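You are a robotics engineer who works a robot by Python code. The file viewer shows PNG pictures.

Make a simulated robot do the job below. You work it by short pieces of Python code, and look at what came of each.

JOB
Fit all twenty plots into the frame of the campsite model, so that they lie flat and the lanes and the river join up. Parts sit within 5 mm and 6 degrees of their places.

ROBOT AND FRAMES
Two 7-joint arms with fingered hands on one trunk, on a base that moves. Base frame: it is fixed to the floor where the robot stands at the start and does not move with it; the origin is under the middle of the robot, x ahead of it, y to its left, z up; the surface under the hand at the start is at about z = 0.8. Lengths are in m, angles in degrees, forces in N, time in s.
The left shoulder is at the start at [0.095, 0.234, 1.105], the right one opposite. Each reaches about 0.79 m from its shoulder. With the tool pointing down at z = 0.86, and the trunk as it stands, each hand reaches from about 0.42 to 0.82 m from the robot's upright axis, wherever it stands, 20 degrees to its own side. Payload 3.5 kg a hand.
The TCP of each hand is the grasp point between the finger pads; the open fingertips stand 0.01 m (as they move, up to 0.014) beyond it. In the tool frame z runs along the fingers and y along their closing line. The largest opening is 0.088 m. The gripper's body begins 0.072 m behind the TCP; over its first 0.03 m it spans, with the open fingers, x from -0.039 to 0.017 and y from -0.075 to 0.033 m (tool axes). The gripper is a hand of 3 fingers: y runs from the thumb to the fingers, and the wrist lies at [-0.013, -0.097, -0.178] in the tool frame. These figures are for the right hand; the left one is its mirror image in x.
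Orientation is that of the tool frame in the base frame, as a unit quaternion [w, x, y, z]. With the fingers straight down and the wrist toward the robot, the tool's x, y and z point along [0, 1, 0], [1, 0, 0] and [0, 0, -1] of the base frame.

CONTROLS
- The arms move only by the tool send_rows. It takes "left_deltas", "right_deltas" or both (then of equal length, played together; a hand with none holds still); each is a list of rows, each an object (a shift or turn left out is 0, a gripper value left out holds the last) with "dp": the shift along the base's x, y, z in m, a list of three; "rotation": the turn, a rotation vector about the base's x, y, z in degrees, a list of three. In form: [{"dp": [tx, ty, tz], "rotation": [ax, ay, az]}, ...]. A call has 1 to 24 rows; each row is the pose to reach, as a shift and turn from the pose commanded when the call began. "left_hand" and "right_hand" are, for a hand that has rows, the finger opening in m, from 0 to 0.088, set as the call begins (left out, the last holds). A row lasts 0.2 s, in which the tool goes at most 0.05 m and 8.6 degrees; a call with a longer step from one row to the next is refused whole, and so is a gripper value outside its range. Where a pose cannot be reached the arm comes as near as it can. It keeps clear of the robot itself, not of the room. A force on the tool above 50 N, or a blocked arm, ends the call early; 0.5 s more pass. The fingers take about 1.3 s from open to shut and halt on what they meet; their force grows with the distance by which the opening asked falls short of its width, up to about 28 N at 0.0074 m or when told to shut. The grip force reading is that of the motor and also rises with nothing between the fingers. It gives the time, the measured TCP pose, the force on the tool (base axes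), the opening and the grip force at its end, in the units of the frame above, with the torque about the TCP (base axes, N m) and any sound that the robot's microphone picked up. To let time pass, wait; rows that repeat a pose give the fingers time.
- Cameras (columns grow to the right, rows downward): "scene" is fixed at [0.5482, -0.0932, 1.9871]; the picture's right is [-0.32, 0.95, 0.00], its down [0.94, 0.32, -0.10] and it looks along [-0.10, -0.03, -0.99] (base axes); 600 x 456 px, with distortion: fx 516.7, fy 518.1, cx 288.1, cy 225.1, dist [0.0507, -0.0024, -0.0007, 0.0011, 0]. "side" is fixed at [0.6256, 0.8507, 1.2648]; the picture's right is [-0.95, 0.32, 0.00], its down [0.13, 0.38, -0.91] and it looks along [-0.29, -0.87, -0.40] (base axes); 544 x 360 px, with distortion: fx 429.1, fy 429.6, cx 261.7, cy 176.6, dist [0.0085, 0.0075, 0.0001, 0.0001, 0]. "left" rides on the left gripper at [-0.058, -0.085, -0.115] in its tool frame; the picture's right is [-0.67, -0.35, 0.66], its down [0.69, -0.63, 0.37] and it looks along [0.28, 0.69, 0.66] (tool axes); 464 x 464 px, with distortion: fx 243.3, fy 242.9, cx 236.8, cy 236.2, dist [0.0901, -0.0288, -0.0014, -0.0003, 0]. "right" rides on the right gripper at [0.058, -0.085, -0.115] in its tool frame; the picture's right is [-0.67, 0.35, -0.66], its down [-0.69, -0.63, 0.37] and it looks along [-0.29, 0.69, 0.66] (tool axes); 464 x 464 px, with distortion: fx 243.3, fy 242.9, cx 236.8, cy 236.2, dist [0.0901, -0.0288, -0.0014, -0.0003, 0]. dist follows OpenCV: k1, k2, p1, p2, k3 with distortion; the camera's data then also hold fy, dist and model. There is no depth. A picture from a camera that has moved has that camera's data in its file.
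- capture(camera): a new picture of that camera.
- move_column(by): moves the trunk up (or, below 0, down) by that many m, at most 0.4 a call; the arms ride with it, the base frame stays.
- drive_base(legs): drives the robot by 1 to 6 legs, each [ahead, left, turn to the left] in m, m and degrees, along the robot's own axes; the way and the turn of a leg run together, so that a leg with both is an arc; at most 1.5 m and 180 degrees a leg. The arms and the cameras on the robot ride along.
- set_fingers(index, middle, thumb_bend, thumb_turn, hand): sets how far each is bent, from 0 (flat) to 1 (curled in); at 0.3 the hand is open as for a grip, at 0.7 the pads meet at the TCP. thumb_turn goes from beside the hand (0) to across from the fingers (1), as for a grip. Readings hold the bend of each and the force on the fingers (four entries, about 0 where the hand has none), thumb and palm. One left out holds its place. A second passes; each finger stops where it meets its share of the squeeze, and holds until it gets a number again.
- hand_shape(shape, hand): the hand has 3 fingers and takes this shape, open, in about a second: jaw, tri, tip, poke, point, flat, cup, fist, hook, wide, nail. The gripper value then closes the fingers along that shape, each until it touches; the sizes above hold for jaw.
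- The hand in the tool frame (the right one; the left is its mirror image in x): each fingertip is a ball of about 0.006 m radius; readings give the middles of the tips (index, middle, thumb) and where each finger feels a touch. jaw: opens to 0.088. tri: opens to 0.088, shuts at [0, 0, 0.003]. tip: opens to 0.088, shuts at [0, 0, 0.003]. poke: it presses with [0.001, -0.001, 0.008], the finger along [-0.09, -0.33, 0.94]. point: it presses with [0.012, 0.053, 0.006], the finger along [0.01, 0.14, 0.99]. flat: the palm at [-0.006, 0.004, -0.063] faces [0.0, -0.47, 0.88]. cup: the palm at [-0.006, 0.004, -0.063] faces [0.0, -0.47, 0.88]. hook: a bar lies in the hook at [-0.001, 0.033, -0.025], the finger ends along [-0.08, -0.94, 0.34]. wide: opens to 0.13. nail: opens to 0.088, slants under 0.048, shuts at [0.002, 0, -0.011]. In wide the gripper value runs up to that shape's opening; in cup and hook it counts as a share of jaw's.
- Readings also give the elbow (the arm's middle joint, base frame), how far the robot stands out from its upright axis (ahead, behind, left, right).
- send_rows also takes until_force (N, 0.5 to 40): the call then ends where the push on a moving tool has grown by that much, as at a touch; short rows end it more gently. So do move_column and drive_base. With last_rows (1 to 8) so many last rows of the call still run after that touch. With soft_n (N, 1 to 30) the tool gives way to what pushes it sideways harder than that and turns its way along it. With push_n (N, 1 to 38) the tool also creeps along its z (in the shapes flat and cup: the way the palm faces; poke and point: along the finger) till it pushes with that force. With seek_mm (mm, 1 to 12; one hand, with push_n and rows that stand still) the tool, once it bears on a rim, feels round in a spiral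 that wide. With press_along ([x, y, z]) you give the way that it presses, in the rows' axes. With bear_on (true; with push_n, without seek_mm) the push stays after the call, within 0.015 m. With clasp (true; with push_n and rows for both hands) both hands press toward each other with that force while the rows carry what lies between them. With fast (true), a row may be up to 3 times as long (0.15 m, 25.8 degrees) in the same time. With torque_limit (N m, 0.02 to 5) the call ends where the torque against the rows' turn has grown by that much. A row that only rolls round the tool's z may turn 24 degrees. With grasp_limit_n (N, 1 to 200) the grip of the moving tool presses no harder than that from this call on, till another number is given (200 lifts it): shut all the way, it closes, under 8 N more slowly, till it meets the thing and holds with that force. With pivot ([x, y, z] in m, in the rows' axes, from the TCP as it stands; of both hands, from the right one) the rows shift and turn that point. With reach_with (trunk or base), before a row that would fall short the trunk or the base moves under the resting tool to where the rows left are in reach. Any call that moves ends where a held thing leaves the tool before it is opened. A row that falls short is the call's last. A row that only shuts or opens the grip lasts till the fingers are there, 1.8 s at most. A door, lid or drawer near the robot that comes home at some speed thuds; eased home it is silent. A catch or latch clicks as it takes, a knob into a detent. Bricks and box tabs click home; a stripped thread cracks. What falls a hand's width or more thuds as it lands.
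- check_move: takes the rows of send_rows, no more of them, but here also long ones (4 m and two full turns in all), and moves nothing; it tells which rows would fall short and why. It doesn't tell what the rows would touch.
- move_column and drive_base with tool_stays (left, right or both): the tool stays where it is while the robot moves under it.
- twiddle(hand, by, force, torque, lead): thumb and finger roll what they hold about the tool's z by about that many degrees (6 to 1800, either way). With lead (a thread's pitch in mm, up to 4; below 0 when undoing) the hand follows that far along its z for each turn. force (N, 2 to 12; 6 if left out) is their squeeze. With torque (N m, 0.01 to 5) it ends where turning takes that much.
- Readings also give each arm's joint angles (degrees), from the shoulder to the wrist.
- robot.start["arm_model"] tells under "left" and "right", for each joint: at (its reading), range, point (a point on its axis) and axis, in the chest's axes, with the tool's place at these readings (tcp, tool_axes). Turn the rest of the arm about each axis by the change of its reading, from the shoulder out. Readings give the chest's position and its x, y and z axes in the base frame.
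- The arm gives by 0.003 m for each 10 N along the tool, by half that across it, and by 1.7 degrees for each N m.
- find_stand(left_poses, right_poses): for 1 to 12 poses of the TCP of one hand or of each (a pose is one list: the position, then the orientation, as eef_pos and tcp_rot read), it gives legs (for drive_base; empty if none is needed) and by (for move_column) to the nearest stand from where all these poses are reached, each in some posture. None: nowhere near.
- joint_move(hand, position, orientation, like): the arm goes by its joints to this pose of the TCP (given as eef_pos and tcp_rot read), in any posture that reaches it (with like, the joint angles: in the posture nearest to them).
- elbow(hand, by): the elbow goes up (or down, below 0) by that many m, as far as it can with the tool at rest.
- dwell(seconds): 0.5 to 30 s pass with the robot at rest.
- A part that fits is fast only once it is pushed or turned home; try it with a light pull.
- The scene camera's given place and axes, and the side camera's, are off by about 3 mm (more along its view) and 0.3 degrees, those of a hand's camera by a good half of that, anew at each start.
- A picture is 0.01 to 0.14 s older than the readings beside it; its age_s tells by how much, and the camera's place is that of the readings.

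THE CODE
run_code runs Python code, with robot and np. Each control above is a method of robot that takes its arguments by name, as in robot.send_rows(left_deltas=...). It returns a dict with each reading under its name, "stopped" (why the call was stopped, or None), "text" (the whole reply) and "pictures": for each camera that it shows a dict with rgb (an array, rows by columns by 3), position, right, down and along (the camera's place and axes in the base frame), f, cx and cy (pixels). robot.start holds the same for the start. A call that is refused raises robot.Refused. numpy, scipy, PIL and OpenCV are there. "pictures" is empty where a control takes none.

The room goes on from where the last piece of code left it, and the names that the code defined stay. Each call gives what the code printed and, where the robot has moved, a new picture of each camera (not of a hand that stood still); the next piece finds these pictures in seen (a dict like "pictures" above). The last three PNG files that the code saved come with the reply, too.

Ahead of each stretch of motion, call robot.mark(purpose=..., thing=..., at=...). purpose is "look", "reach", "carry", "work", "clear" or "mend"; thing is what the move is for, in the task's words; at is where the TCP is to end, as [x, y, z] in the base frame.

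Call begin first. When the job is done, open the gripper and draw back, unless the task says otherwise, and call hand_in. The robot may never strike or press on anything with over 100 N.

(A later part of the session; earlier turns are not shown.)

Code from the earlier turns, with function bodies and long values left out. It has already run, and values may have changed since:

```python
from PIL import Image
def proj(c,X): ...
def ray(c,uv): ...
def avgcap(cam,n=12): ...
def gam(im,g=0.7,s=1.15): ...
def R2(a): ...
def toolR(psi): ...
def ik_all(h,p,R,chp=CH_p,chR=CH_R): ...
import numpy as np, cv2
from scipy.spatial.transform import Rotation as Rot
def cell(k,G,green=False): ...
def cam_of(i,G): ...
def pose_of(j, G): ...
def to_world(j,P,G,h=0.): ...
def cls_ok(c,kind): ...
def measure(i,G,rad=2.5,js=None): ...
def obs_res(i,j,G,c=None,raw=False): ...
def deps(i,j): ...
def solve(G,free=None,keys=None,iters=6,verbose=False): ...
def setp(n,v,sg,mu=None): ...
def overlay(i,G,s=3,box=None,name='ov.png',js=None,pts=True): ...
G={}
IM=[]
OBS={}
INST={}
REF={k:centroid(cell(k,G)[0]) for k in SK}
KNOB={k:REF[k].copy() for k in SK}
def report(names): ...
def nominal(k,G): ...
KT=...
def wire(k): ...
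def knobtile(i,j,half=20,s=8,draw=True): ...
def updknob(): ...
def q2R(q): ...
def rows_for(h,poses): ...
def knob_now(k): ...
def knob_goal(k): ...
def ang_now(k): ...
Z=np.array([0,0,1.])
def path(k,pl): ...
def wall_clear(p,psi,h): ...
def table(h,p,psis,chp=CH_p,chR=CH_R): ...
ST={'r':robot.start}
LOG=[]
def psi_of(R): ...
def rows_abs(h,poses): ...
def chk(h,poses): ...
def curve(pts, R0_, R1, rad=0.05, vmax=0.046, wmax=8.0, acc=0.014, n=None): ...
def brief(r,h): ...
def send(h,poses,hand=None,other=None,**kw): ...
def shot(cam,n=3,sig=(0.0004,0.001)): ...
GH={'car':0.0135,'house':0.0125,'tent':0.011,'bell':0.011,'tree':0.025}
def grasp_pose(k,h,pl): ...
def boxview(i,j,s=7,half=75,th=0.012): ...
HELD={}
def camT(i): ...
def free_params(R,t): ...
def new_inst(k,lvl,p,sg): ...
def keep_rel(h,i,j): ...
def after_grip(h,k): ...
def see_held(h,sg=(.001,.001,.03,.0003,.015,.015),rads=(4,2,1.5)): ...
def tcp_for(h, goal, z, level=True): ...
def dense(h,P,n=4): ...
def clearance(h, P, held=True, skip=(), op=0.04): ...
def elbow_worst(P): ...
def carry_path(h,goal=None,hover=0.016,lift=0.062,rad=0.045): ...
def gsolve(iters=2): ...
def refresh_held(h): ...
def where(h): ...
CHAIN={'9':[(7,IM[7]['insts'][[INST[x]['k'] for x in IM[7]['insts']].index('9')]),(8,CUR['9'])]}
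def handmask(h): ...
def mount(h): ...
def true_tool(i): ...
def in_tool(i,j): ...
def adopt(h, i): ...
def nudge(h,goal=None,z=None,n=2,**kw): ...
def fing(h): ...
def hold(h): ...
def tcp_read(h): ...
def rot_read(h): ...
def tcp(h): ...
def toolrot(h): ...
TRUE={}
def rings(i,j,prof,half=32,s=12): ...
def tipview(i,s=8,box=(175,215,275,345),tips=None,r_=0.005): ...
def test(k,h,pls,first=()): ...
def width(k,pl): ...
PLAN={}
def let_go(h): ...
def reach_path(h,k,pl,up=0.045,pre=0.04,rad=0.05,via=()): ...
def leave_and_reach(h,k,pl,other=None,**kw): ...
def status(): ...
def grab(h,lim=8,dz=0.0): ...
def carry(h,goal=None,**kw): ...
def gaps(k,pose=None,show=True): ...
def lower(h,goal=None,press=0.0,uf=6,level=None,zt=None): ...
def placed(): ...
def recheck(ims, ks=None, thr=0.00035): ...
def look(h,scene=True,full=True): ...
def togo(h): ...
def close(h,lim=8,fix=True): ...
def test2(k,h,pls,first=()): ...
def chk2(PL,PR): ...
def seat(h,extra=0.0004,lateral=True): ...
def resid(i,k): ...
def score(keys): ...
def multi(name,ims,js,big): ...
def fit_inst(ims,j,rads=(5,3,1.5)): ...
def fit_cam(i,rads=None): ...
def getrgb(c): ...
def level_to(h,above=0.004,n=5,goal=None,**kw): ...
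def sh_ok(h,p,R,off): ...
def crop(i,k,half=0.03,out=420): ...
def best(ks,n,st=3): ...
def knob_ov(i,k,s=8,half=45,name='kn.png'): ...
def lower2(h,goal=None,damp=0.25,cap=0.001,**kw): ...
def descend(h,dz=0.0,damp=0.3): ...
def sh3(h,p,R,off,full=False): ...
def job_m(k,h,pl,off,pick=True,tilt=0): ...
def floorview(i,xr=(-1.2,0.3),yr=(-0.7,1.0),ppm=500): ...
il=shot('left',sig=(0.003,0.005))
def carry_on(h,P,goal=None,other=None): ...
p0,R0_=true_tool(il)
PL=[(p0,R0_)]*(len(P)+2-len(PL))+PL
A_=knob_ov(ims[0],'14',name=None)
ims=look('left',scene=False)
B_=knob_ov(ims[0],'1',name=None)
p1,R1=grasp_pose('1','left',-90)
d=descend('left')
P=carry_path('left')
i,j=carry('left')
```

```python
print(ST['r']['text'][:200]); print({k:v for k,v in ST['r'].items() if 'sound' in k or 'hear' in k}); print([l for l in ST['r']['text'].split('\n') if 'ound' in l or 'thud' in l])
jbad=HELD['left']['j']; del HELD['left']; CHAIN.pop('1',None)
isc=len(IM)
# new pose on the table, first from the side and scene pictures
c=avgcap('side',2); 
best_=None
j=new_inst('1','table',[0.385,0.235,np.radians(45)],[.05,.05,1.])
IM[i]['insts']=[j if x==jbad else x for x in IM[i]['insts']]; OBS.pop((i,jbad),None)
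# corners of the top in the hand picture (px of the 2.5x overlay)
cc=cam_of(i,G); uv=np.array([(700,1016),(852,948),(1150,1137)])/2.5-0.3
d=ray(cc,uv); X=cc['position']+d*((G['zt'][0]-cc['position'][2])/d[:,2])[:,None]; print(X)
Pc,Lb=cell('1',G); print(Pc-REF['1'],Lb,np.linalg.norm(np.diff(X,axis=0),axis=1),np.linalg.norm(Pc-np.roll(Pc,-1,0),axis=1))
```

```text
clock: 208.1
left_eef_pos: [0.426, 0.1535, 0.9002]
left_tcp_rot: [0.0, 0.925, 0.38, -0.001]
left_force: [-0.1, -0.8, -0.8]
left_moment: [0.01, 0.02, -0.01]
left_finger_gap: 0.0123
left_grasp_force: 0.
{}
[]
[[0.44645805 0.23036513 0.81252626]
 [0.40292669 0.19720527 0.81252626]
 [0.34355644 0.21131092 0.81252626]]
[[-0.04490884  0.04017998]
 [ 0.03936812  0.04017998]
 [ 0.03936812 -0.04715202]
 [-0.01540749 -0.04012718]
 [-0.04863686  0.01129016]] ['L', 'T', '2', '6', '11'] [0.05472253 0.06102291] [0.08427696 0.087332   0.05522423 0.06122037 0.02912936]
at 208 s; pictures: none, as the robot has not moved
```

```python
Q=(Pc-REF['1'])[[2,3,4]]; Xm=X[:,:2]
Qc,Xc=Q-Q.mean(0),Xm-Xm.mean(0); th=np.arctan2((Qc[:,0]*Xc[:,1]-Qc[:,1]*Xc[:,0]).sum(),(Qc*Xc).sum()); t0=Xm.mean(0)-R2(np.degrees(th))@Q.mean(0)
setp('p'+j,[*t0,th],[.003,.003,.05]); print(t0,np.degrees(th))
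i2=shot('side',4); i3=shot('scene',3); print(fit_inst([i,i2,i3],j,(4,2,1.5))); print(G['p'+j],np.degrees(G['p'+j][2]))
c=cam_of(i2,G); u=proj(c,to_world(j,REF['1'],G))[0].astype(int)
overlay(i2,G,12,(u[0]-45,u[1]-30,u[0]+45,u[1]+30),'ov.png')
# caravan's profile from the best earlier pictures: lines at heights 5,10,15,20 on the long side and the ends at +-15.5
def prof_ov(i_,k,s=12,half=38):
    j_=[x for x in IM[i_]['insts'] if INST[x]['k']==k][0]; c=cam_of(i_,G)
    u=proj(c,to_world(j_,KNOB[k],G,0.01))[0].astype(int); x0,y0=max(u[0]-half,0),max(u[1]-half,0)
    im=np.zeros((2*half,2*half,3),np.uint8); cr=gam(c['rgb'])[y0:y0+2*half,x0:x0+2*half]; im[:cr.shape[0],:cr.shape[1]]=cr
    # rectify the side face that looks at the camera
    R_,t_=pose_of(j_,G); sg=np.sign(((c['position']-t_)@R_)[0]-(KNOB[k]-REF[k])[0])
    ys=np.arange(0.022,-0.022,-0.00006); zs=np.arange(0.028,-0.004,-0.00006); YY,ZZ=np.meshgrid(ys,zs)
    Pm=np.stack([np.full(YY.size,KNOB[k][0]+sg*0.009),KNOB[k][1]+YY.ravel()],1); uv=proj(c,to_world(j_,Pm,G,ZZ.ravel())).reshape(*YY.shape,2).astype(np.float32)
    im=cv2.remap(gam(c['rgb']),uv[...,0],uv[...,1],cv2.INTER_CUBIC)
    for z in(0,0.005,0.01,0.015,0.02): cv2.line(im,(0,int((0.028-z)/0.00006)),(im.shape[1],int((0.028-z)/0.00006)),(255,0,0),1)
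    for y in(-0.015,-0.01,0,0.01,0.015): cv2.line(im,(int((0.022-y)/0.00006),0),(int((0.022-y)/0.00006),im.shape[0]),(255,0,0),1)
    return im
Image.fromarray(np.vstack([np.hstack([prof_ov(105,'9'),prof_ov(105,'4')]),np.hstack([prof_ov(69,'18'),prof_ov(i2,'1')])])).save('pr.png')
```

```text
[0.38592618 0.23687426] 44.10122344106759
(array([9.14265042e-05, 4.77181180e-05, 1.93640188e-03]), 13, np.float64(0.11653654393501865))
[0.38691128 0.23697671 0.76468009] 43.812942025199035
at 208 s; pictures: ov.png, pr.png
```

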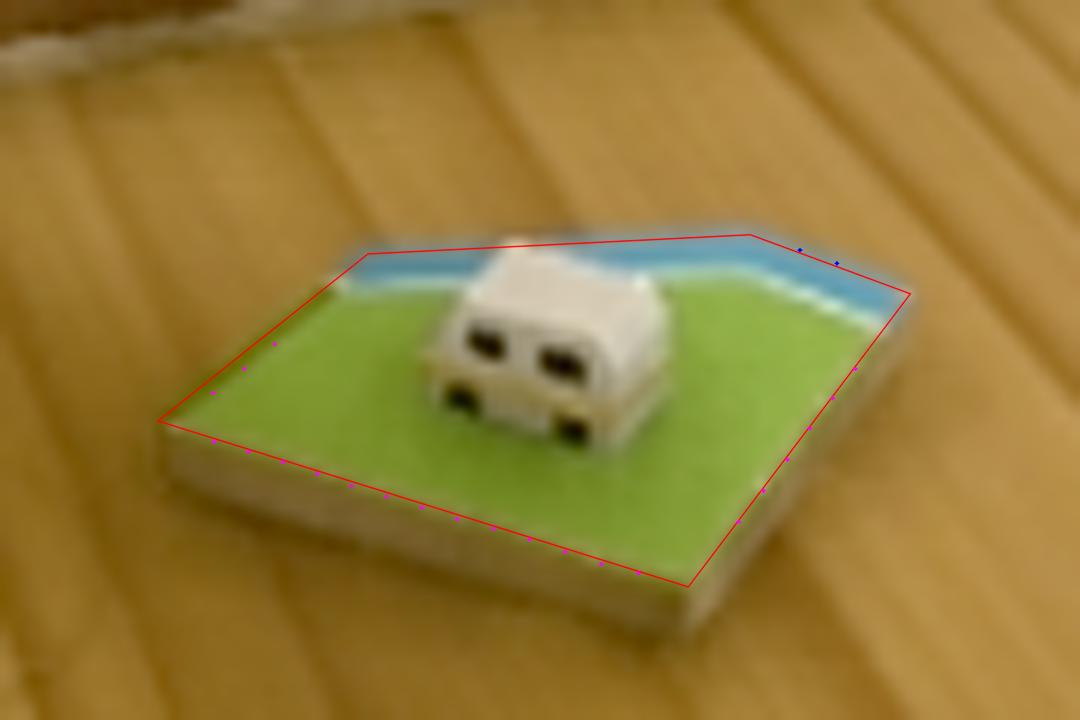

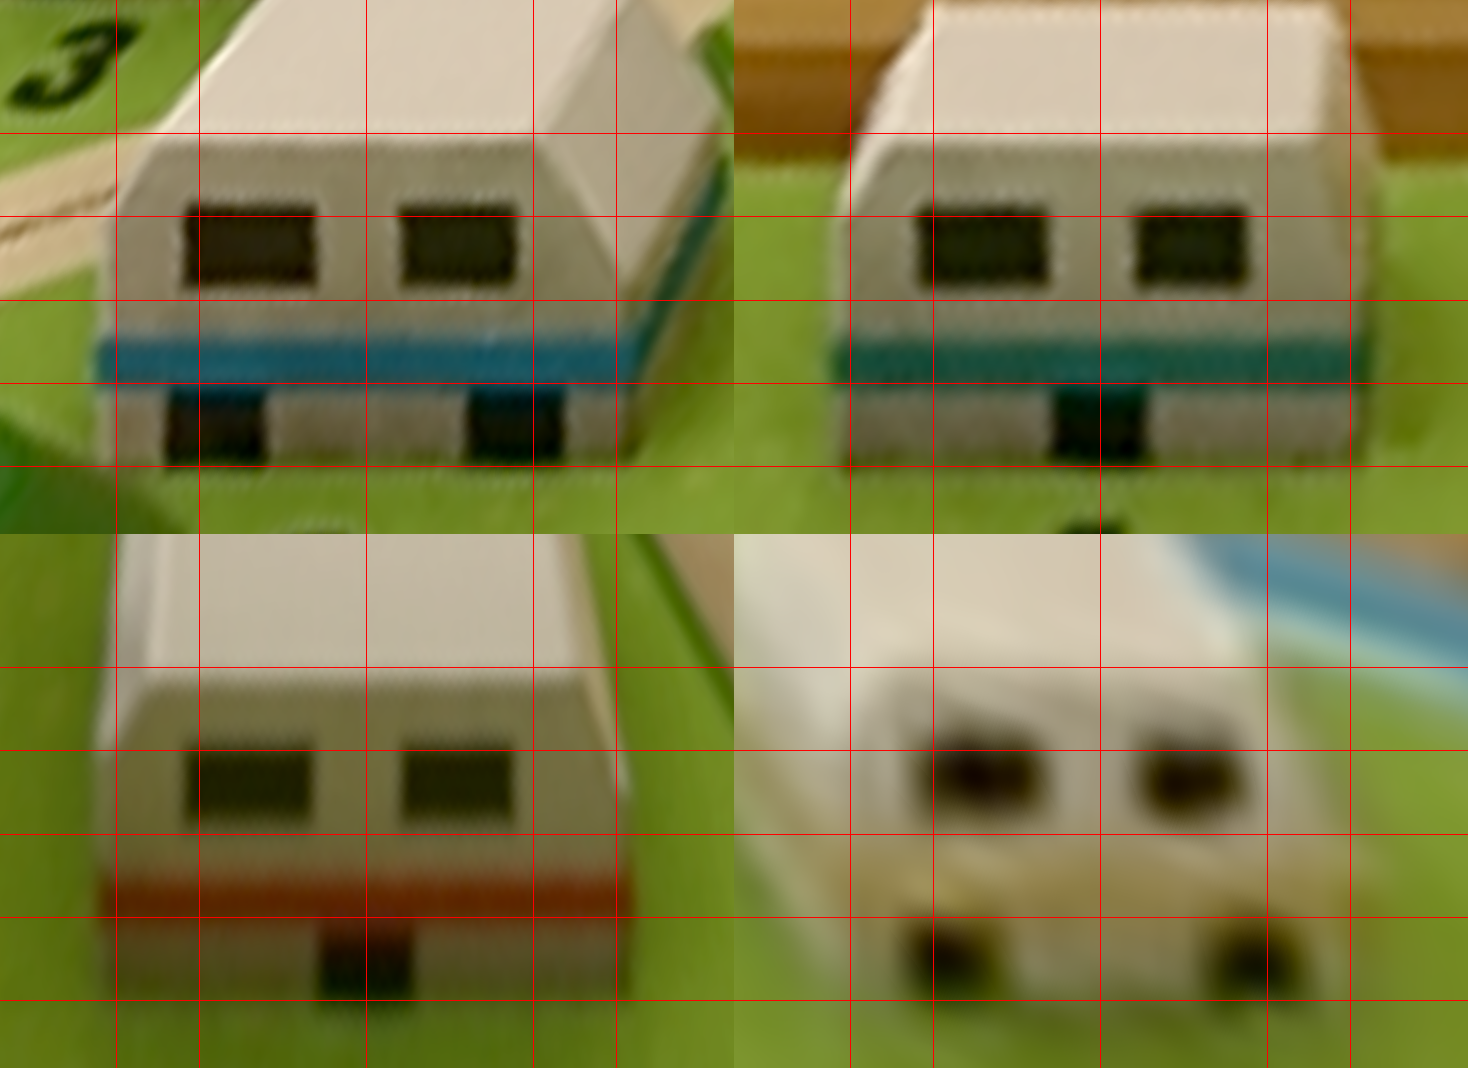

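```python
adopt('left',i)
test2('1','left',[0,-90])
p,R=grasp_pose('1','left',0); a=tcp('left')
P=curve([a,[p[0],p[1],0.888],p+Z*0.024],toolrot('left'),R,rad=0.03)
g_=knob_goal('1')+Z*GH['car']
print(len(P),chk('left',P+[(p,R),(p+Z*0.075,R),(g_+Z*0.066,toolR(0)),(g_,toolR(0))]))
r=ST['r']; chp=np.array(r['chest position']); chR=np.array(r['chest axes']).T
def sh4(h,p,R):
    q,e,mg,W=ik_all(h,p,R,chp,chR); ok=(e[:,2]>0.97)&(q[:,2]<-20)&(q[:,0]>30)&(((q[:,5]<-10)&(q[:,4]>0)) if h=='left' else ((q[:,5]>10)&(q[:,4]<-60)))
    for a_ in np.where(ok)[0][::2]: print('   ',q[a_].round().astype(int),e[a_].round(2),round(mg[a_]))
sh4('left',p,R); print(); sh4('left',g_,toolR(0))
```

```text
1 left 0 pick psi 44 wrist dist [0.383 0.516] every row is in reach
1 left -90 pick psi -46 wrist dist [0.372 0.579] every row is in reach
16 every row is in reach
    [  78   45  -75  110   93 -132  171] [0.24 0.46 1.04] 1
    [  85   47  -83  110   93 -124  171] [0.25 0.46 1.07] 1
    [  92   47  -91  110   93 -116  170] [0.26 0.45 1.1 ] 2
    [ 100   46 -100  110   93 -108  170] [0.26 0.44 1.13] 2
    [ 107   45 -108  110   94 -100  169] [0.26 0.42 1.16] 3
    [ 114   42 -116  110   94  -92  169] [0.26 0.4  1.18] 3
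    [ 120   39 -123  110   95  -84  168] [0.26 0.38 1.2 ] 4
    [ 125   35 -130  110   95  -76  167] [0.26 0.36 1.22] 5
    [ 130   31 -136  110   96  -68  167] [0.25 0.33 1.24] 5
    [ 134   26 -141  110   97  -60  166] [0.24 0.31 1.25] 6
    [ 138   21 -147  110   98  -52  164] [0.23 0.28 1.26] 0
    [ 141   16 -151  110  100  -44  163] [0.22 0.25 1.27] -4
    [ 144   10 -156  110  102  -36  160] [0.21 0.22 1.27] -9
    [ 147    4 -160  110  106  -29  157] [0.2  0.19 1.26] -13
    [ 149   -2 -165  110  112  -21  151] [0.18 0.16 1.26] -18
    [ 150   -8 -169  110  125  -14  139] [0.17 0.14 1.24] -22
    [  65   40  -59  110   92 -149  172] [0.22 0.46 0.98] 0
    [  71   43  -67  110   92 -140  171] [0.23 0.46 1.01] 1

    [ 87  18 -71  69  66 -87  99] [0.27 0.32 1.04] 41
    [ 91  20 -78  69  70 -83 101] [0.27 0.32 1.06] 43
    [ 95  20 -85  69  74 -79 103] [0.28 0.31 1.08] 43
    [100  21 -91  69  78 -74 104] [0.28 0.31 1.09] 44
    [104  20 -98  69  81 -69 105] [0.28 0.3  1.11] 43
    [ 109   19 -105   69   85  -64  106] [0.28 0.29 1.13] 42
    [ 113   18 -112   69   88  -59  106] [0.27 0.28 1.15] 35
    [ 117   16 -119   69   92  -53  106] [0.27 0.27 1.16] 28
    [ 121   14 -125   69   96  -48  106] [0.26 0.25 1.17] 22
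    [ 124   11 -132   69  101  -43  105] [0.25 0.24 1.18] 15
    [ 127    8 -138   69  106  -37  103] [0.25 0.22 1.19] 9
    [ 130    4 -144   69  113  -32   99] [0.24 0.2  1.2 ] 3
    [ 133    1 -150   69  122  -27   94] [0.23 0.19 1.2 ] -3
    [ 135   -3 -156   69  133  -22   86] [0.22 0.17 1.2 ] -9
    [ 136   -7 -162   69  149  -18   74] [0.21 0.15 1.19] -15
    [ 138  -12 -168   69  171  -16   57] [0.19 0.14 1.19] -21
    [ 75  12 -51  69  53 -97  91] [0.25 0.3  0.98] 35
    [ 79  15 -58  69  58 -94  94] [0.26 0.31 1.  ] 38
    [ 83  17 -64  69  62 -91  97] [0.27 0.31 1.02] 40
at 208 s; pictures: scene, side
```

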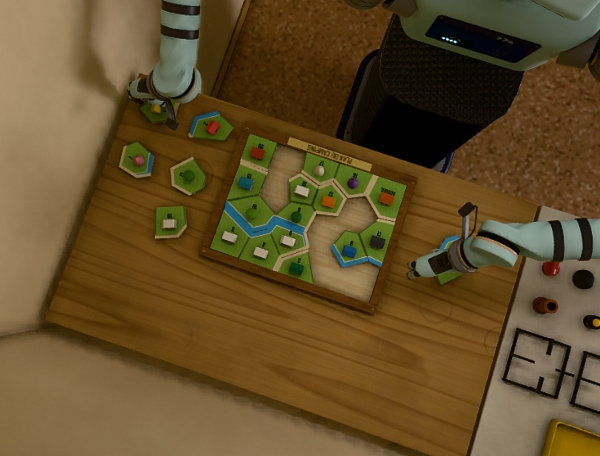

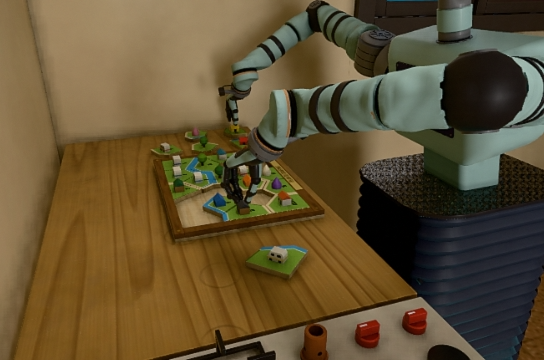

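```python
PLAN['left']=('1',0,0.018); GH['car']=0.0115
p,R=grasp_pose('1','left',0); a=tcp('left')
P=curve([a,[p[0],p[1],0.888],p+Z*0.024],toolrot('left'),R,rad=0.03)
print(clearance('left',P,False,skip=('1',),op=0.034))
robot.mark(purpose='mend',thing='plot 1',at=p.round(4).tolist())
r=send('left',P,hand=0.034)
ims=look('left'); togo('left'); knob_ov(ims[0],'1')
```

```text
(0.0707, '11')
t=212.0 stopped: None | left [0.3935, 0.242, 0.8473] psi 43.69 err [ 0.8 -1.9 -1. ] [ 0.02  0.29 -0.13] F [-0.1, 0.4, -0.4] gap 0.0342 grip 0.0 q [111, 46, -108, 113, 97, -101, 169] elb [0.2582, 0.4243, 1.1784] out 0.673 {}
  cam 114 corr [-0.   0.   0.4  0.6  0.5 -1.1] sd [0.08 0.09 0.17 1.43 1.35 1.19] n 8 rms 0.09
 3:(0.4,-0.3,-0.0°) 4:(0.2,0.6,-0.5°) 5:(-0.9,1.5,-0.7°) 6:(-0.3,-0.5,0.5°) 8:(0.5,-0.3,-0.1°) 9:(-0.0,-0.5,-0.5°) 10:(-0.8,0.6,-0.2°) 11:(0.7,0.7,0.1°) 13:(0.9,-0.5,0.5°) 15:(-0.4,0.5,-0.7°) 16:(-0.1,0.5,0.1°) 17:(-0.3,1.2,-0.5°) 18:(0.4,-1.0,-0.6°) 20:(-0.0,-0.7,-0.1°)
  to go (tool axes, mm) [ 0.1 -0.3 23.9] turn [-0.2 -0.3  0.2]
at 212 s; pictures: scene, left, side, kn.png
```

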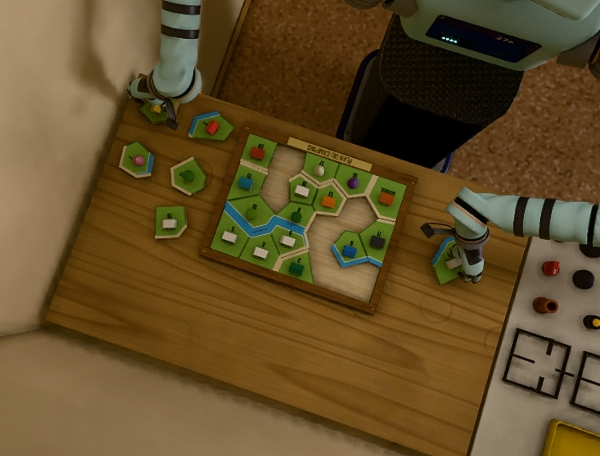

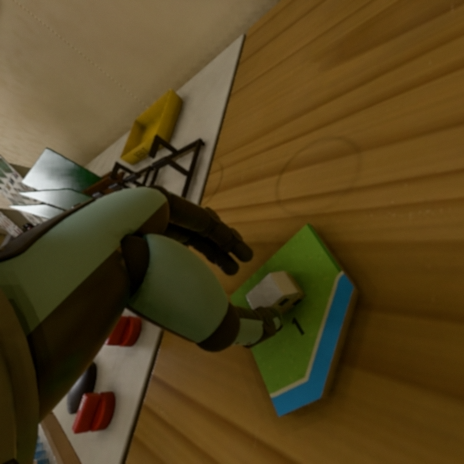

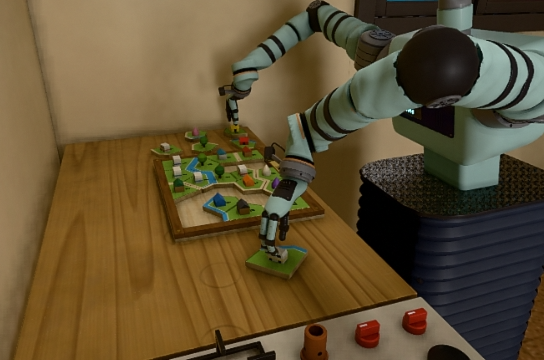

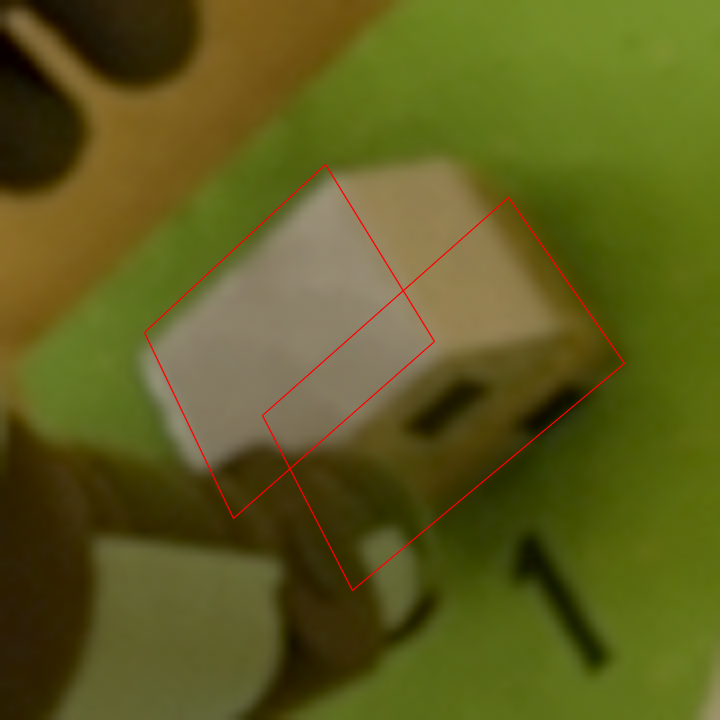

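```python
d=descend('left')
assert np.abs(d).max()<0.003
i,j=close('left')
overlay(i,G,4,(180,180,420,440),'ov.png')
P=carry_path('left'); print(len(P),chk('left',P+[(P[-1][0]-Z*0.019,P[-1][1])]),clearance('left',P,op=0.018))
```

```text
t=213.1 stopped: None | left [0.3948, 0.2432, 0.8232] psi 44.10 err [ 2.3 -0.6 -1.2] [-0.05  0.46  0.02] F [-0.4, -0.4, 0.3] gap 0.0342 grip 0.0 q [108, 45, -109, 111, 94, -100, 170] elb [0.2637, 0.4229, 1.1604] out 0.673 {}
  cam 116 corr [-1.1 -0.5  0.1  0.6  0.4 -0.5] sd [0.05 0.08 0.13 1.41 1.28 1.16] n 8 rms 0.06
  to go (tool axes, mm) [-0.6 -1.2 -0.9] turn [ 0.2 -0.2 -0.2]
t=214.6 stopped: None | left [0.3929, 0.2413, 0.8246] psi 43.74 err [ 0.8 -1.2 -0.7] [ 0.06  0.49 -0.15] F [-0.3, -0.2, 0.1] gap 0.0162 grip 8.3 q [108, 45, -109, 112, 94, -100, 171] elb [0.2663, 0.4207, 1.1623] out 0.673 {}
  fingers [4.4, 2.0, 0.0, 0.0, 6.4, 0.1] [[-0.0051, 0.011, 0.0027], [0.0089, 0.0112, 0.0035], [-0.0004, -0.0152, 0.0018]] [[-0.005, 0.0068, 0.0034], [0.009, 0.0071, 0.0032], [0.0007, -0.011, 0.0018]]
  cam 117 corr [0. 0. 0. 0. 0. 0.] sd [0.8 0.8 0.8 1.5 1.5 1.5] n 0 rms nan
  held 1 moved [-0.7 -1. ] turn 0.49 dz -0.04 tilt [-0.02 -0.28] sd [0.08 0.1  3.45 0.14 3.73 4.14] n 8 rms 0.07 knob in tool [ 1.6 -2.3 11.4]
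12 every row is in reach (0.0169, '6')
at 215 s; pictures: scene, left, side, ov.png
```

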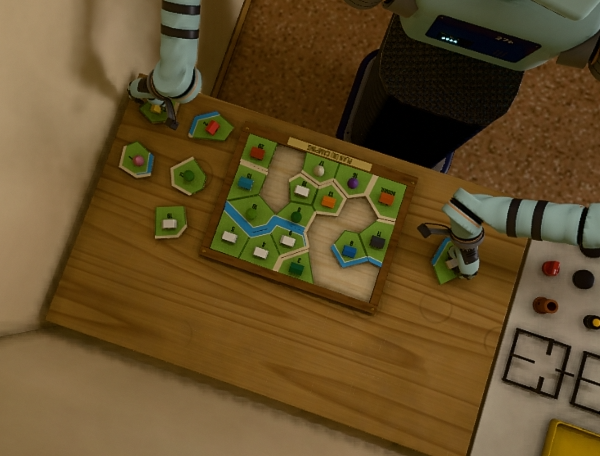

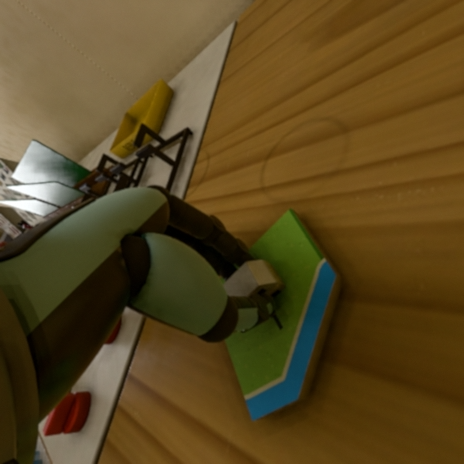

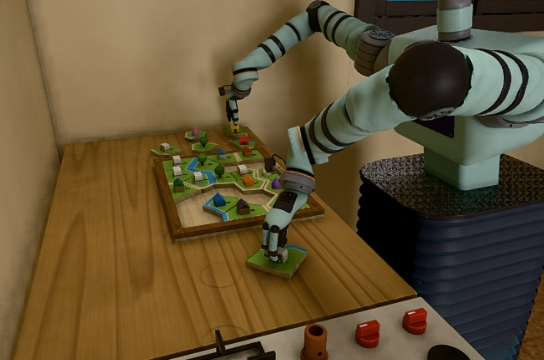

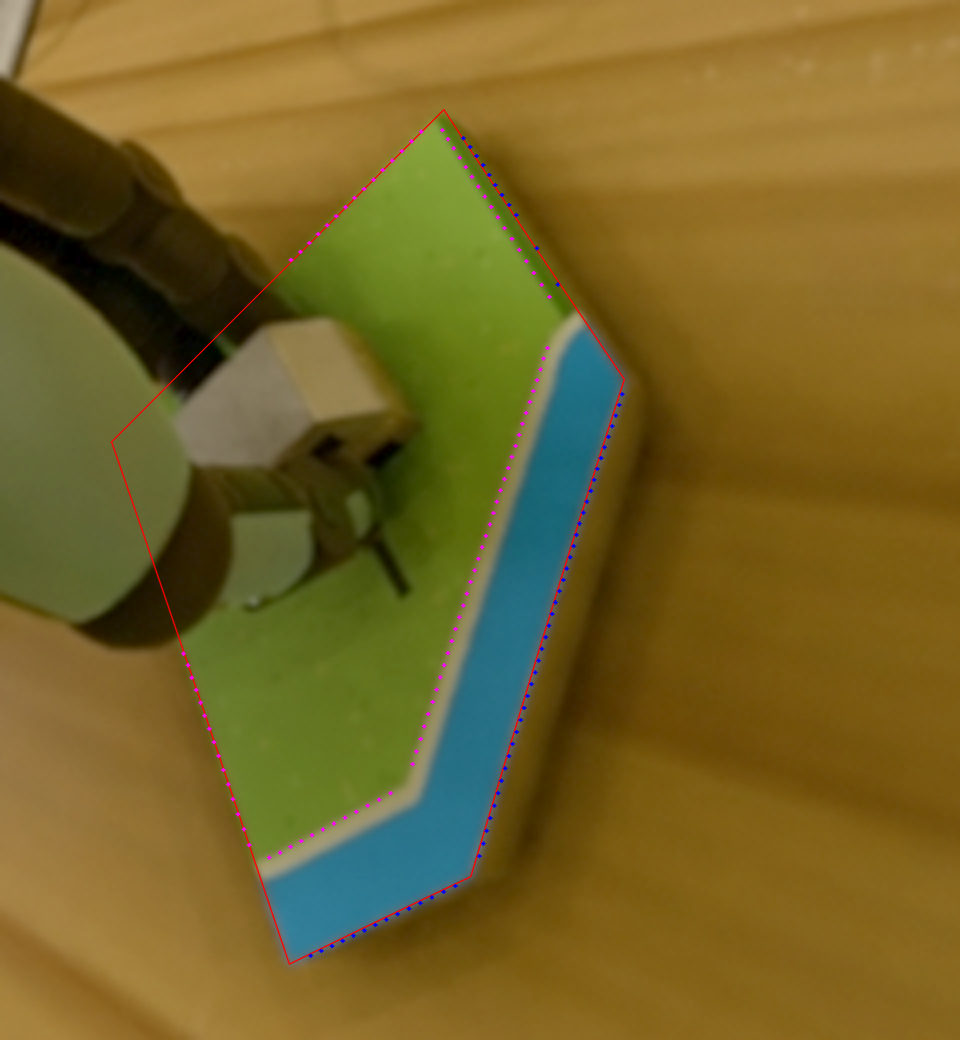

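```python
P=carry_path('left'); robot.mark(purpose='carry',thing='plot 1',at=(P[-1][0]-Z*0.019).round(4).tolist())
a,Ra=tcp('left'),toolrot('left')
r=send('left',[(a+Z*z,Ra) for z in(0.003,0.009,0.014)]); fing('left')
i,j=see_held('left',sg=(.002,.002,.08,.0015,.04,.04),rads=(6,3,1.5)); print((in_tool(i,j)*1000).round(1))
```

```text
t=215.6 stopped: None | left [0.3934, 0.2422, 0.8391] psi 43.74 err [ 1.3 -0.3 -0.2] [-0.09  0.43 -0.15] F [0.3, -0.2, -0.4] gap 0.0153 grip 7.6 q [110, 46, -108, 112, 96, -101, 170] elb [0.2609, 0.4213, 1.1713] out 0.673 {}
  fingers [4.4, 2.1, 0.0, 0.1, 6.6, 0.0] [[-0.0051, 0.011, 0.0027], [0.0092, 0.012, 0.0026], [-0.0004, -0.0152, 0.0018]] [[-0.0048, 0.0065, 0.0024], [0.0089, 0.0072, 0.0027], [0.0004, -0.0106, 0.0018]]
  cam 118 corr [0. 0. 0. 0. 0. 0.] sd [0.8 0.8 0.8 1.5 1.5 1.5] n 0 rms nan
  held 1 slip [ -0.    0.1  -3.4  -0.1 -13.1  15.3] sd [0.09 0.11 4.13 0.16 4.66 4.71] n 8 rms 0.15
  off goal xy [-109.53  185.01] yaw 44.15 above seat 7.58 tilt [-0.76  0.57]
[ 1.7 -2.3 11.6]
at 216 s; pictures: scene, left, side
```

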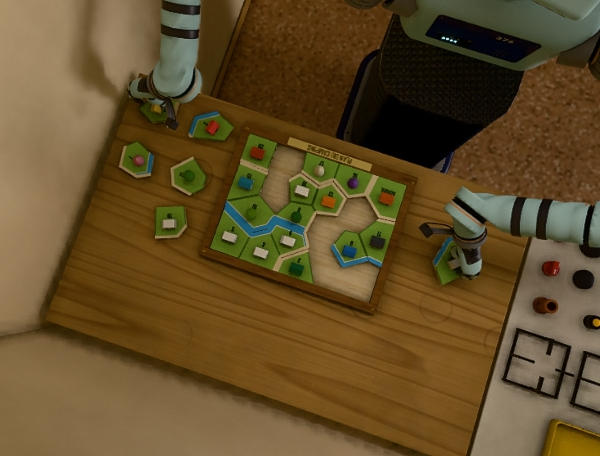

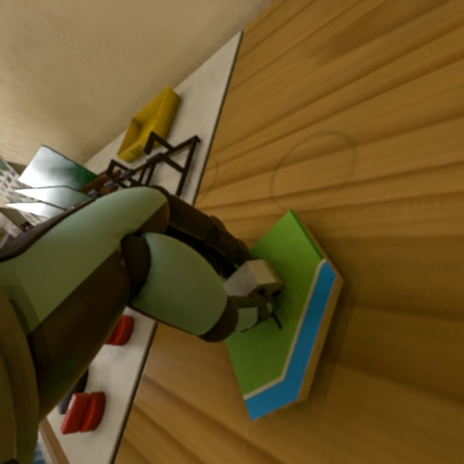

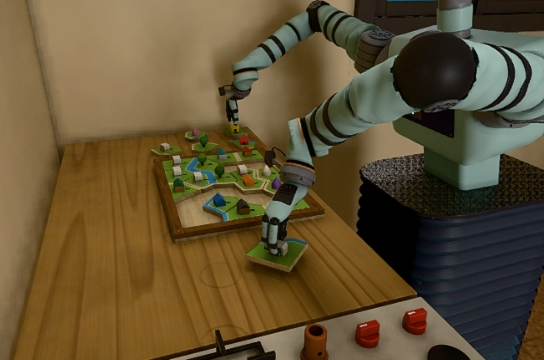

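```python
p,R=tcp_for('left',nominal('1',G),G['zp'][0]+0.019,level=False); a=tcp('left'); zc=0.888
P=curve([a,[a[0],a[1],zc],[p[0],p[1],zc],p],toolrot('left'),R,rad=0.04,n=14)
i,j=carry_on('left',P)
overlay(i,G,2.5,None,'ov.png')
```

```text
14 (0.0167, '6')  every row is in reach
t=218.9 stopped: None | left [0.5048, 0.0491, 0.8503] psi -0.24 err [ 0.7 -2.  -0.4] [0.21 0.28 0.02] F [-0.4, -0.1, -0.3] gap 0.0133 grip 8.1 q [102, 22, -91, 72, 79, -76, 105] elb [0.2773, 0.3143, 1.1052] out 0.673 {}
  fingers [4.4, 2.3, 0.1, 0.0, 6.7, 0.0] [[-0.0051, 0.011, 0.0027], [0.0092, 0.012, 0.0026], [-0.0004, -0.0152, 0.0018]] [[-0.0048, 0.007, 0.003], [0.0091, 0.0066, 0.0027], [-0.0001, -0.0114, 0.0019]]
  cam 119 corr [ 1.1 -0.4 -0.1  0.2 -0.4  0.3] sd [0.05 0.08 0.11 1.13 1.2  0.69] n 12 rms 0.14
  held 1 slip [  0.3   0.4 -22.8  -0.7   7.2 -31.8] sd [0.09 0.11 4.03 0.16 4.93 4.31] n 8 rms 0.13
  off goal xy [-1.01  0.48] yaw -1.24 above seat 17.26 tilt [ 0.2  -0.95]
 3:(0.4,-0.3,-0.1°) 4:(0.2,0.6,-0.5°) 5:(-0.9,1.5,-0.7°) 6:(-0.3,-0.6,0.4°) 8:(0.5,-0.3,-0.1°) 9:(0.0,-0.5,-0.5°) 10:(-0.8,0.6,-0.2°) 11:(0.7,0.7,0.0°) 13:(0.9,-0.5,0.5°) 15:(-0.4,0.5,-0.7°) 16:(-0.1,0.5,0.1°) 17:(-0.2,1.2,-0.5°) 18:(0.4,-1.0,-0.6°) 20:(-0.0,-0.7,-0.1°)
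  off goal xy [-0.99  0.48] yaw -1.22 above seat 17.25 tilt [ 0.23 -0.96]
  gaps 1 {'L': [0.8, 0.8], 'T': [0.8, 0.8], '6': [1.3, 1.8], '11': [0.3, 0.3]}
[ 2.  -1.9 12.1]
at 219 s; pictures: scene, left, side, ov.png
```

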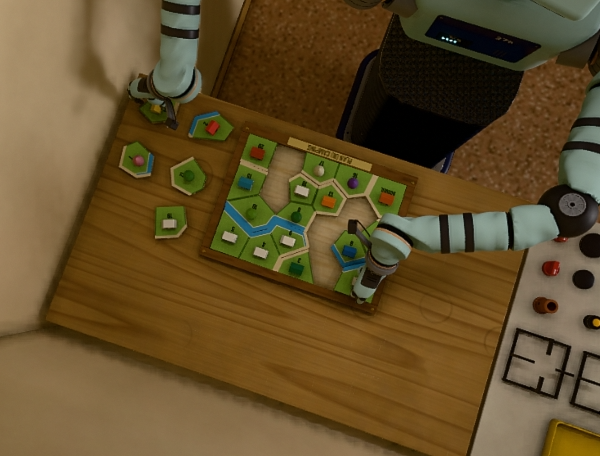

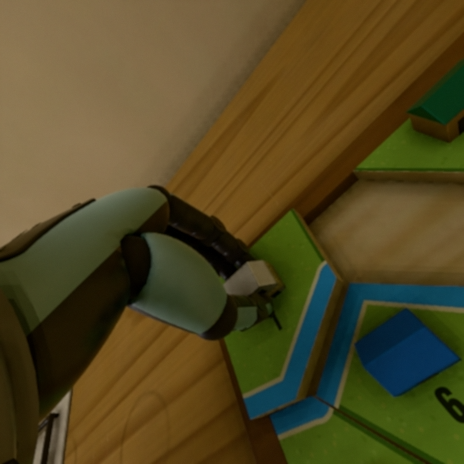

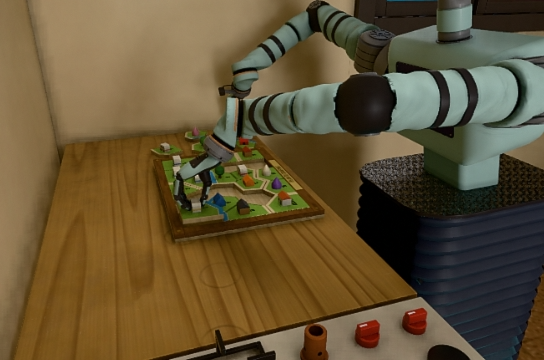

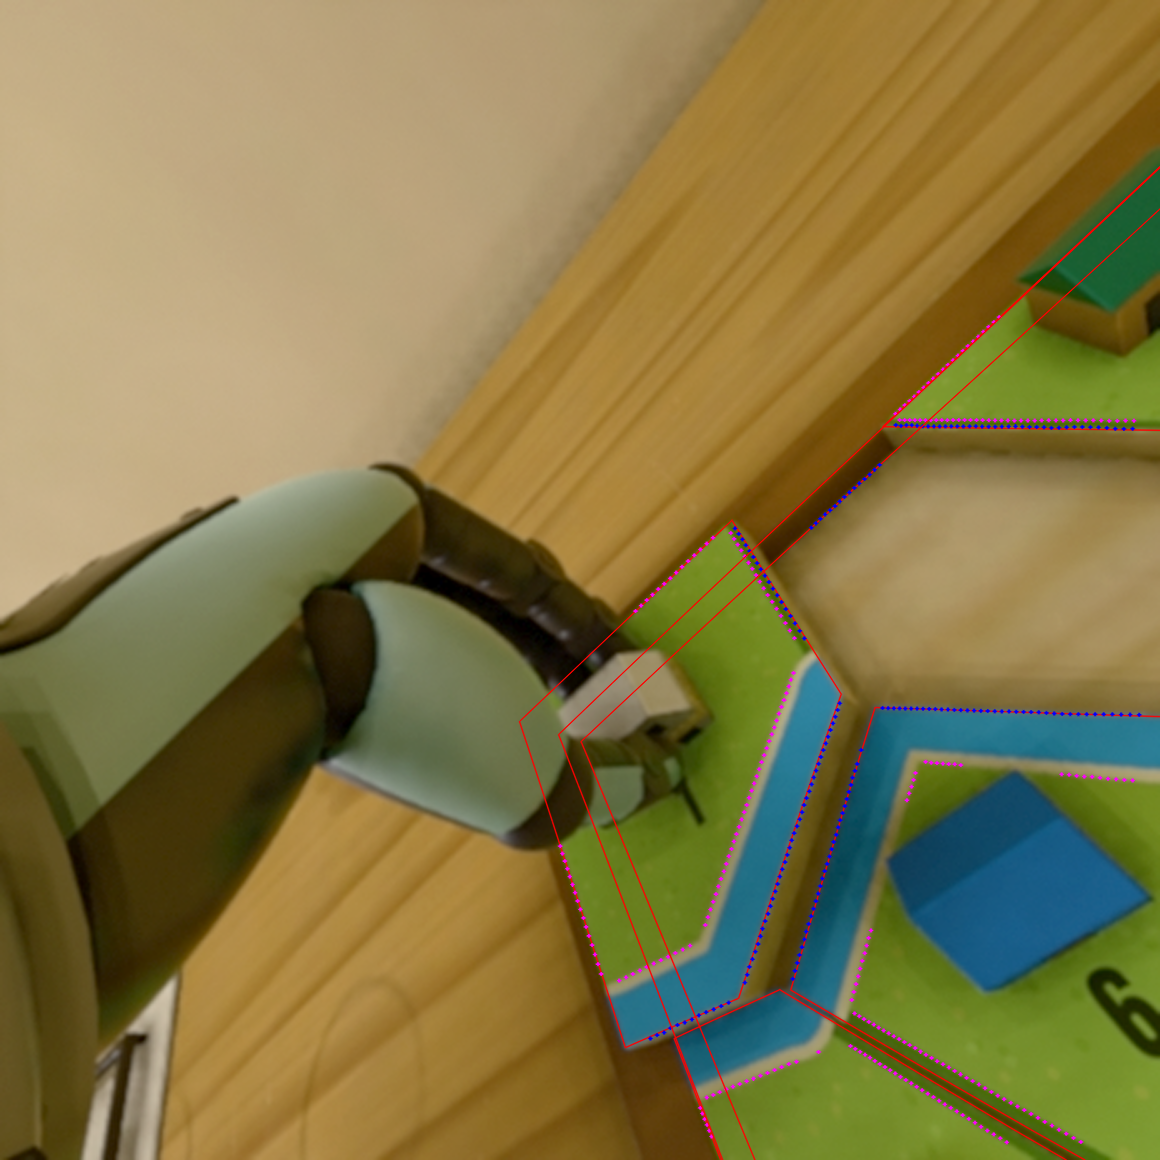

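```python
i,j=lower2('left',damp=0.2,cap=0.001)
overlay(i,G,2.5,None,'ov.png')
```

```text
every row is in reach
t=220.4 stopped: None | left [0.506, 0.0498, 0.8325] psi 0.73 err [ 1.1 -1.1 -0.5] [ 0.12  0.37 -0.23] F [0.0, 0.4, -0.3] gap 0.0133 grip 8.5 q [100, 21, -91, 70, 78, -75, 106] elb [0.2815, 0.3097, 1.095] out 0.673 {}
  fingers [4.4, 2.4, 0.0, 0.0, 6.8, 0.0] [[-0.0051, 0.011, 0.0027], [0.0092, 0.012, 0.0026], [0.0008, -0.0156, 0.002]] [[-0.0058, 0.0064, 0.0028], [0.0091, 0.0077, 0.0039], [0.0002, -0.0113, 0.0027]]
  cam 120 corr [ 0.1 -1.3  0.8  0.4  0.7 -2.9] sd [0.04 0.07 0.1  1.11 1.14 0.66] n 11 rms 0.23
  held 1 slip [ 0.3  0.1 -4.2 -0.1  4.4  7. ] sd [0.1  0.11 4.01 0.16 5.12 4.18] n 8 rms 0.14
  off goal xy [0.52 0.17] yaw -0.55 above seat -0.21 tilt [ 0.53 -0.56]
  gaps 1 {'L': [0.2, 1.0], 'T': [-0.1, 0.7], '6': [1.6, 2.6], '11': [0.9, 1.2]}
  knob in tool [ 2.1 -1.6 12.3]
at 220 s; pictures: scene, left, side, ov.png
```

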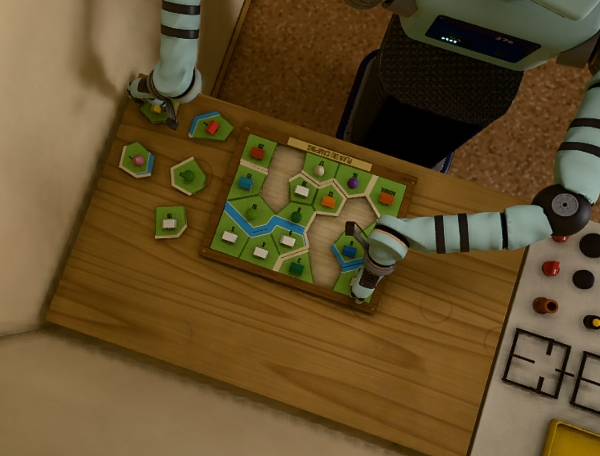

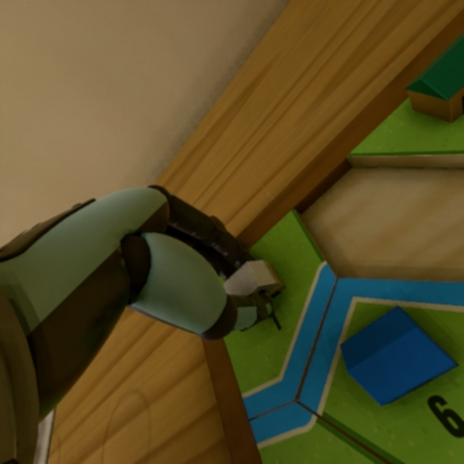

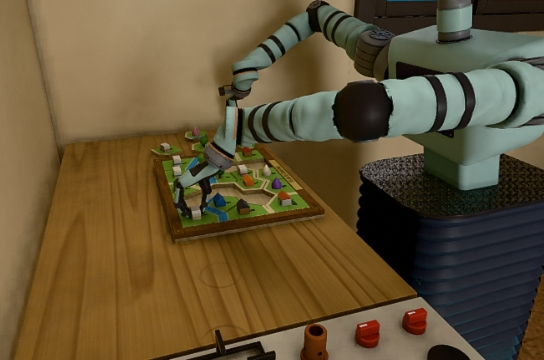

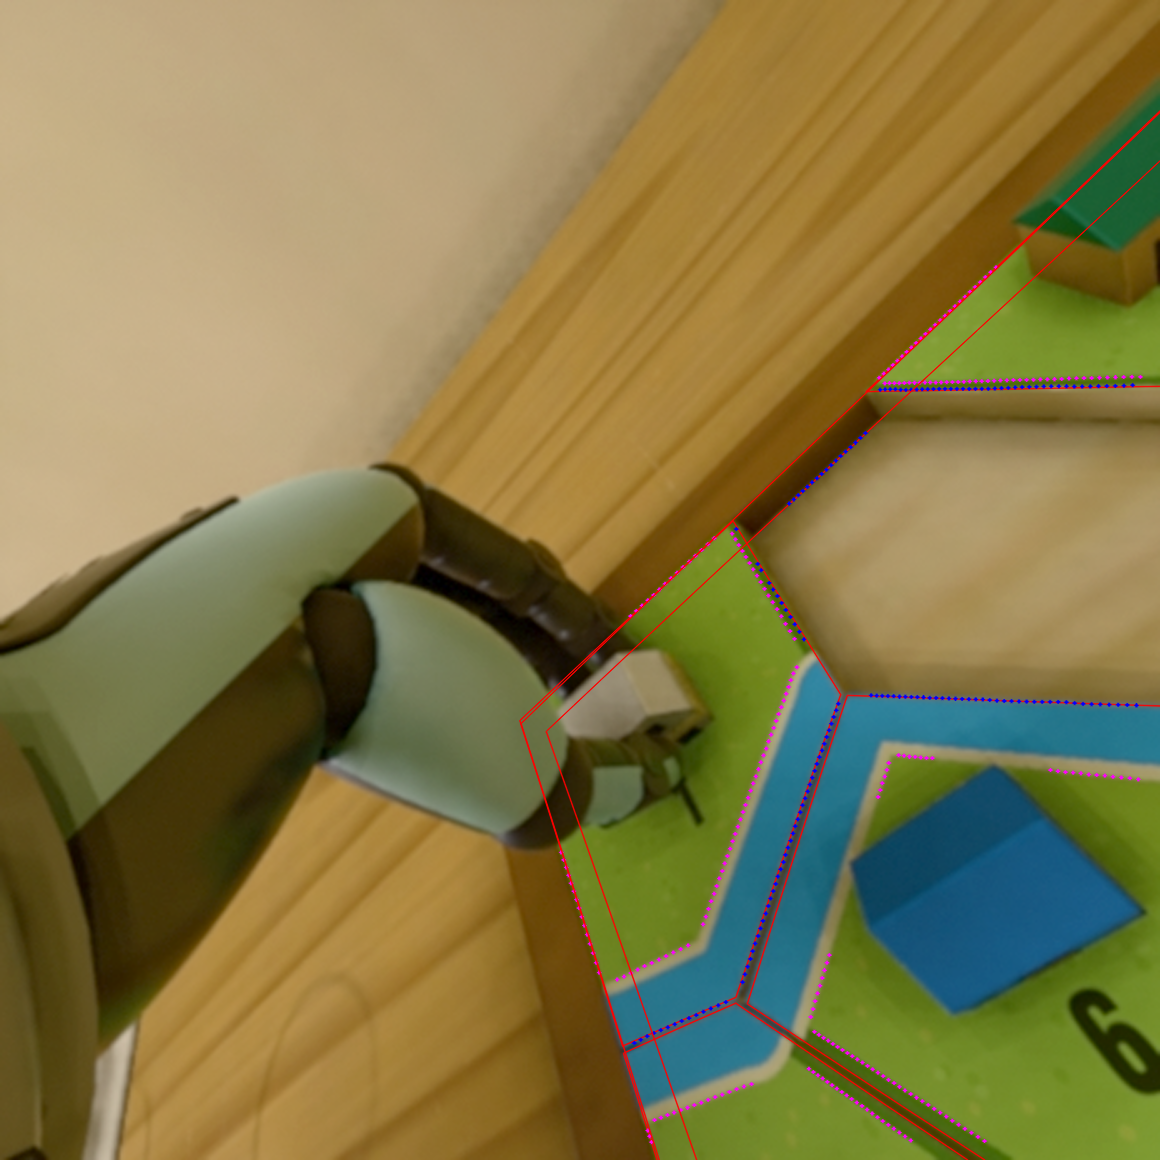

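```python
adopt('left',i); a=tcp('left'); park=np.array([0.42,0.31,0.925])
PL=hold('left')*2+curve([a,[a[0],a[1],0.895],park],toolrot('left'),toolR(-45),rad=0.04)
iR=shot('right'); IM[iR]['insts']=[x for x in IM[iR]['insts'] if INST[x]['lvl']!='free']; fit_cam(iR); adopt('right',iR); GH['tent']=0.0104; togo('right')
p,R=grasp_pose('14','right',0); b,Rb=tcp('right'),toolrot('right'); d=b[2]-p[2]; rv=Rot.from_matrix(R@Rb.T).as_rotvec()
pp=p.copy(); pp[:2]+=np.clip((b[:2]-p[:2])*0.15,-0.001,0.001)
PR=[(np.array([*(b[:2]+(pp[:2]-b[:2])*u),b[2]-d*f]),Rot.from_rotvec(rv*u).as_matrix()@Rb) for u,f in((0.8,0.22),(1,0.62),(1,0.92),(1,1))]
PR=[(b,Rb)]*(len(PL)-4)+PR
t=chk2(PL,PR); print(len(PL),t,clearance('left',PL[2:],False,skip=('1',),op=0.034)); assert t.startswith('every')
robot.mark(purpose='clear',thing='plot 1',at=park.tolist())
let_go('left')
r=send('left',PL[:-4],hand=0.034) if False else None
r=send('right',PR,other=(PL,0.034)); assert not r['stopped']
ims=look('right'); togo('right')
```

```text
cam 121 corr [-0.4  1.9 -0.8 -0.1 -0.6 -1.1] sd [0.07 0.07 0.1  1.27 0.93 0.62] n 19 rms 0.13
  to go (tool axes, mm) [ 0.7 -1.7 24.4] turn [ 0.1 -0.4 -0.4]
13 every row is in reach (0.0344, '6')
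t=224.5 stopped: None | right [0.2693, -0.5157, 0.8226] psi -87.82 err [-0.1  2.8 -0.2] [0.14 0.11 0.37] F [-0.1, 0.3, -0.1] gap 0.0339 grip 0.1 q [94, 108, -118, 104, -142, 75, -82] elb [0.0195, -0.4252, 1.1746] out 0.671 {}
t=224.5 stopped: None | left [0.4181, 0.3105, 0.9245] psi -44.82 err [-0.  -0.  -0.6] [ 0.35 -0.07 -0.22] F [-0.8, 0.4, 0.0] gap 0.0334 grip 0.0 q [91, 82, -80, 111, 106, -49, 19] elb [0.1488, 0.5808, 1.1517] out 0.671 {}
  cam 122 corr [ 0.8 -0.5  0.5 -0.1 -0.6  0.2] sd [0.05 0.05 0.09 1.27 0.94 0.66] n 17 rms 0.16
 1:(-0.2,0.3,-0.4°) 3:(0.5,-0.3,-0.1°) 4:(0.2,0.6,-0.5°) 5:(-0.9,1.5,-0.7°) 6:(-0.3,-0.7,0.3°) 8:(0.5,-0.3,-0.1°) 9:(0.0,-0.5,-0.5°) 10:(-0.7,0.6,-0.2°) 11:(0.6,0.7,0.0°) 13:(0.8,-0.5,0.5°) 15:(-0.5,0.5,-0.7°) 16:(-0.2,0.5,0.1°) 17:(-0.3,1.2,-0.5°) 18:(0.4,-1.0,-0.6°) 20:(-0.0,-0.7,-0.1°)
  to go (tool axes, mm) [ 0.2  0.3 -0.2] turn [-0.1  0.   0.1]
at 224 s; pictures: scene, right, left, side
```

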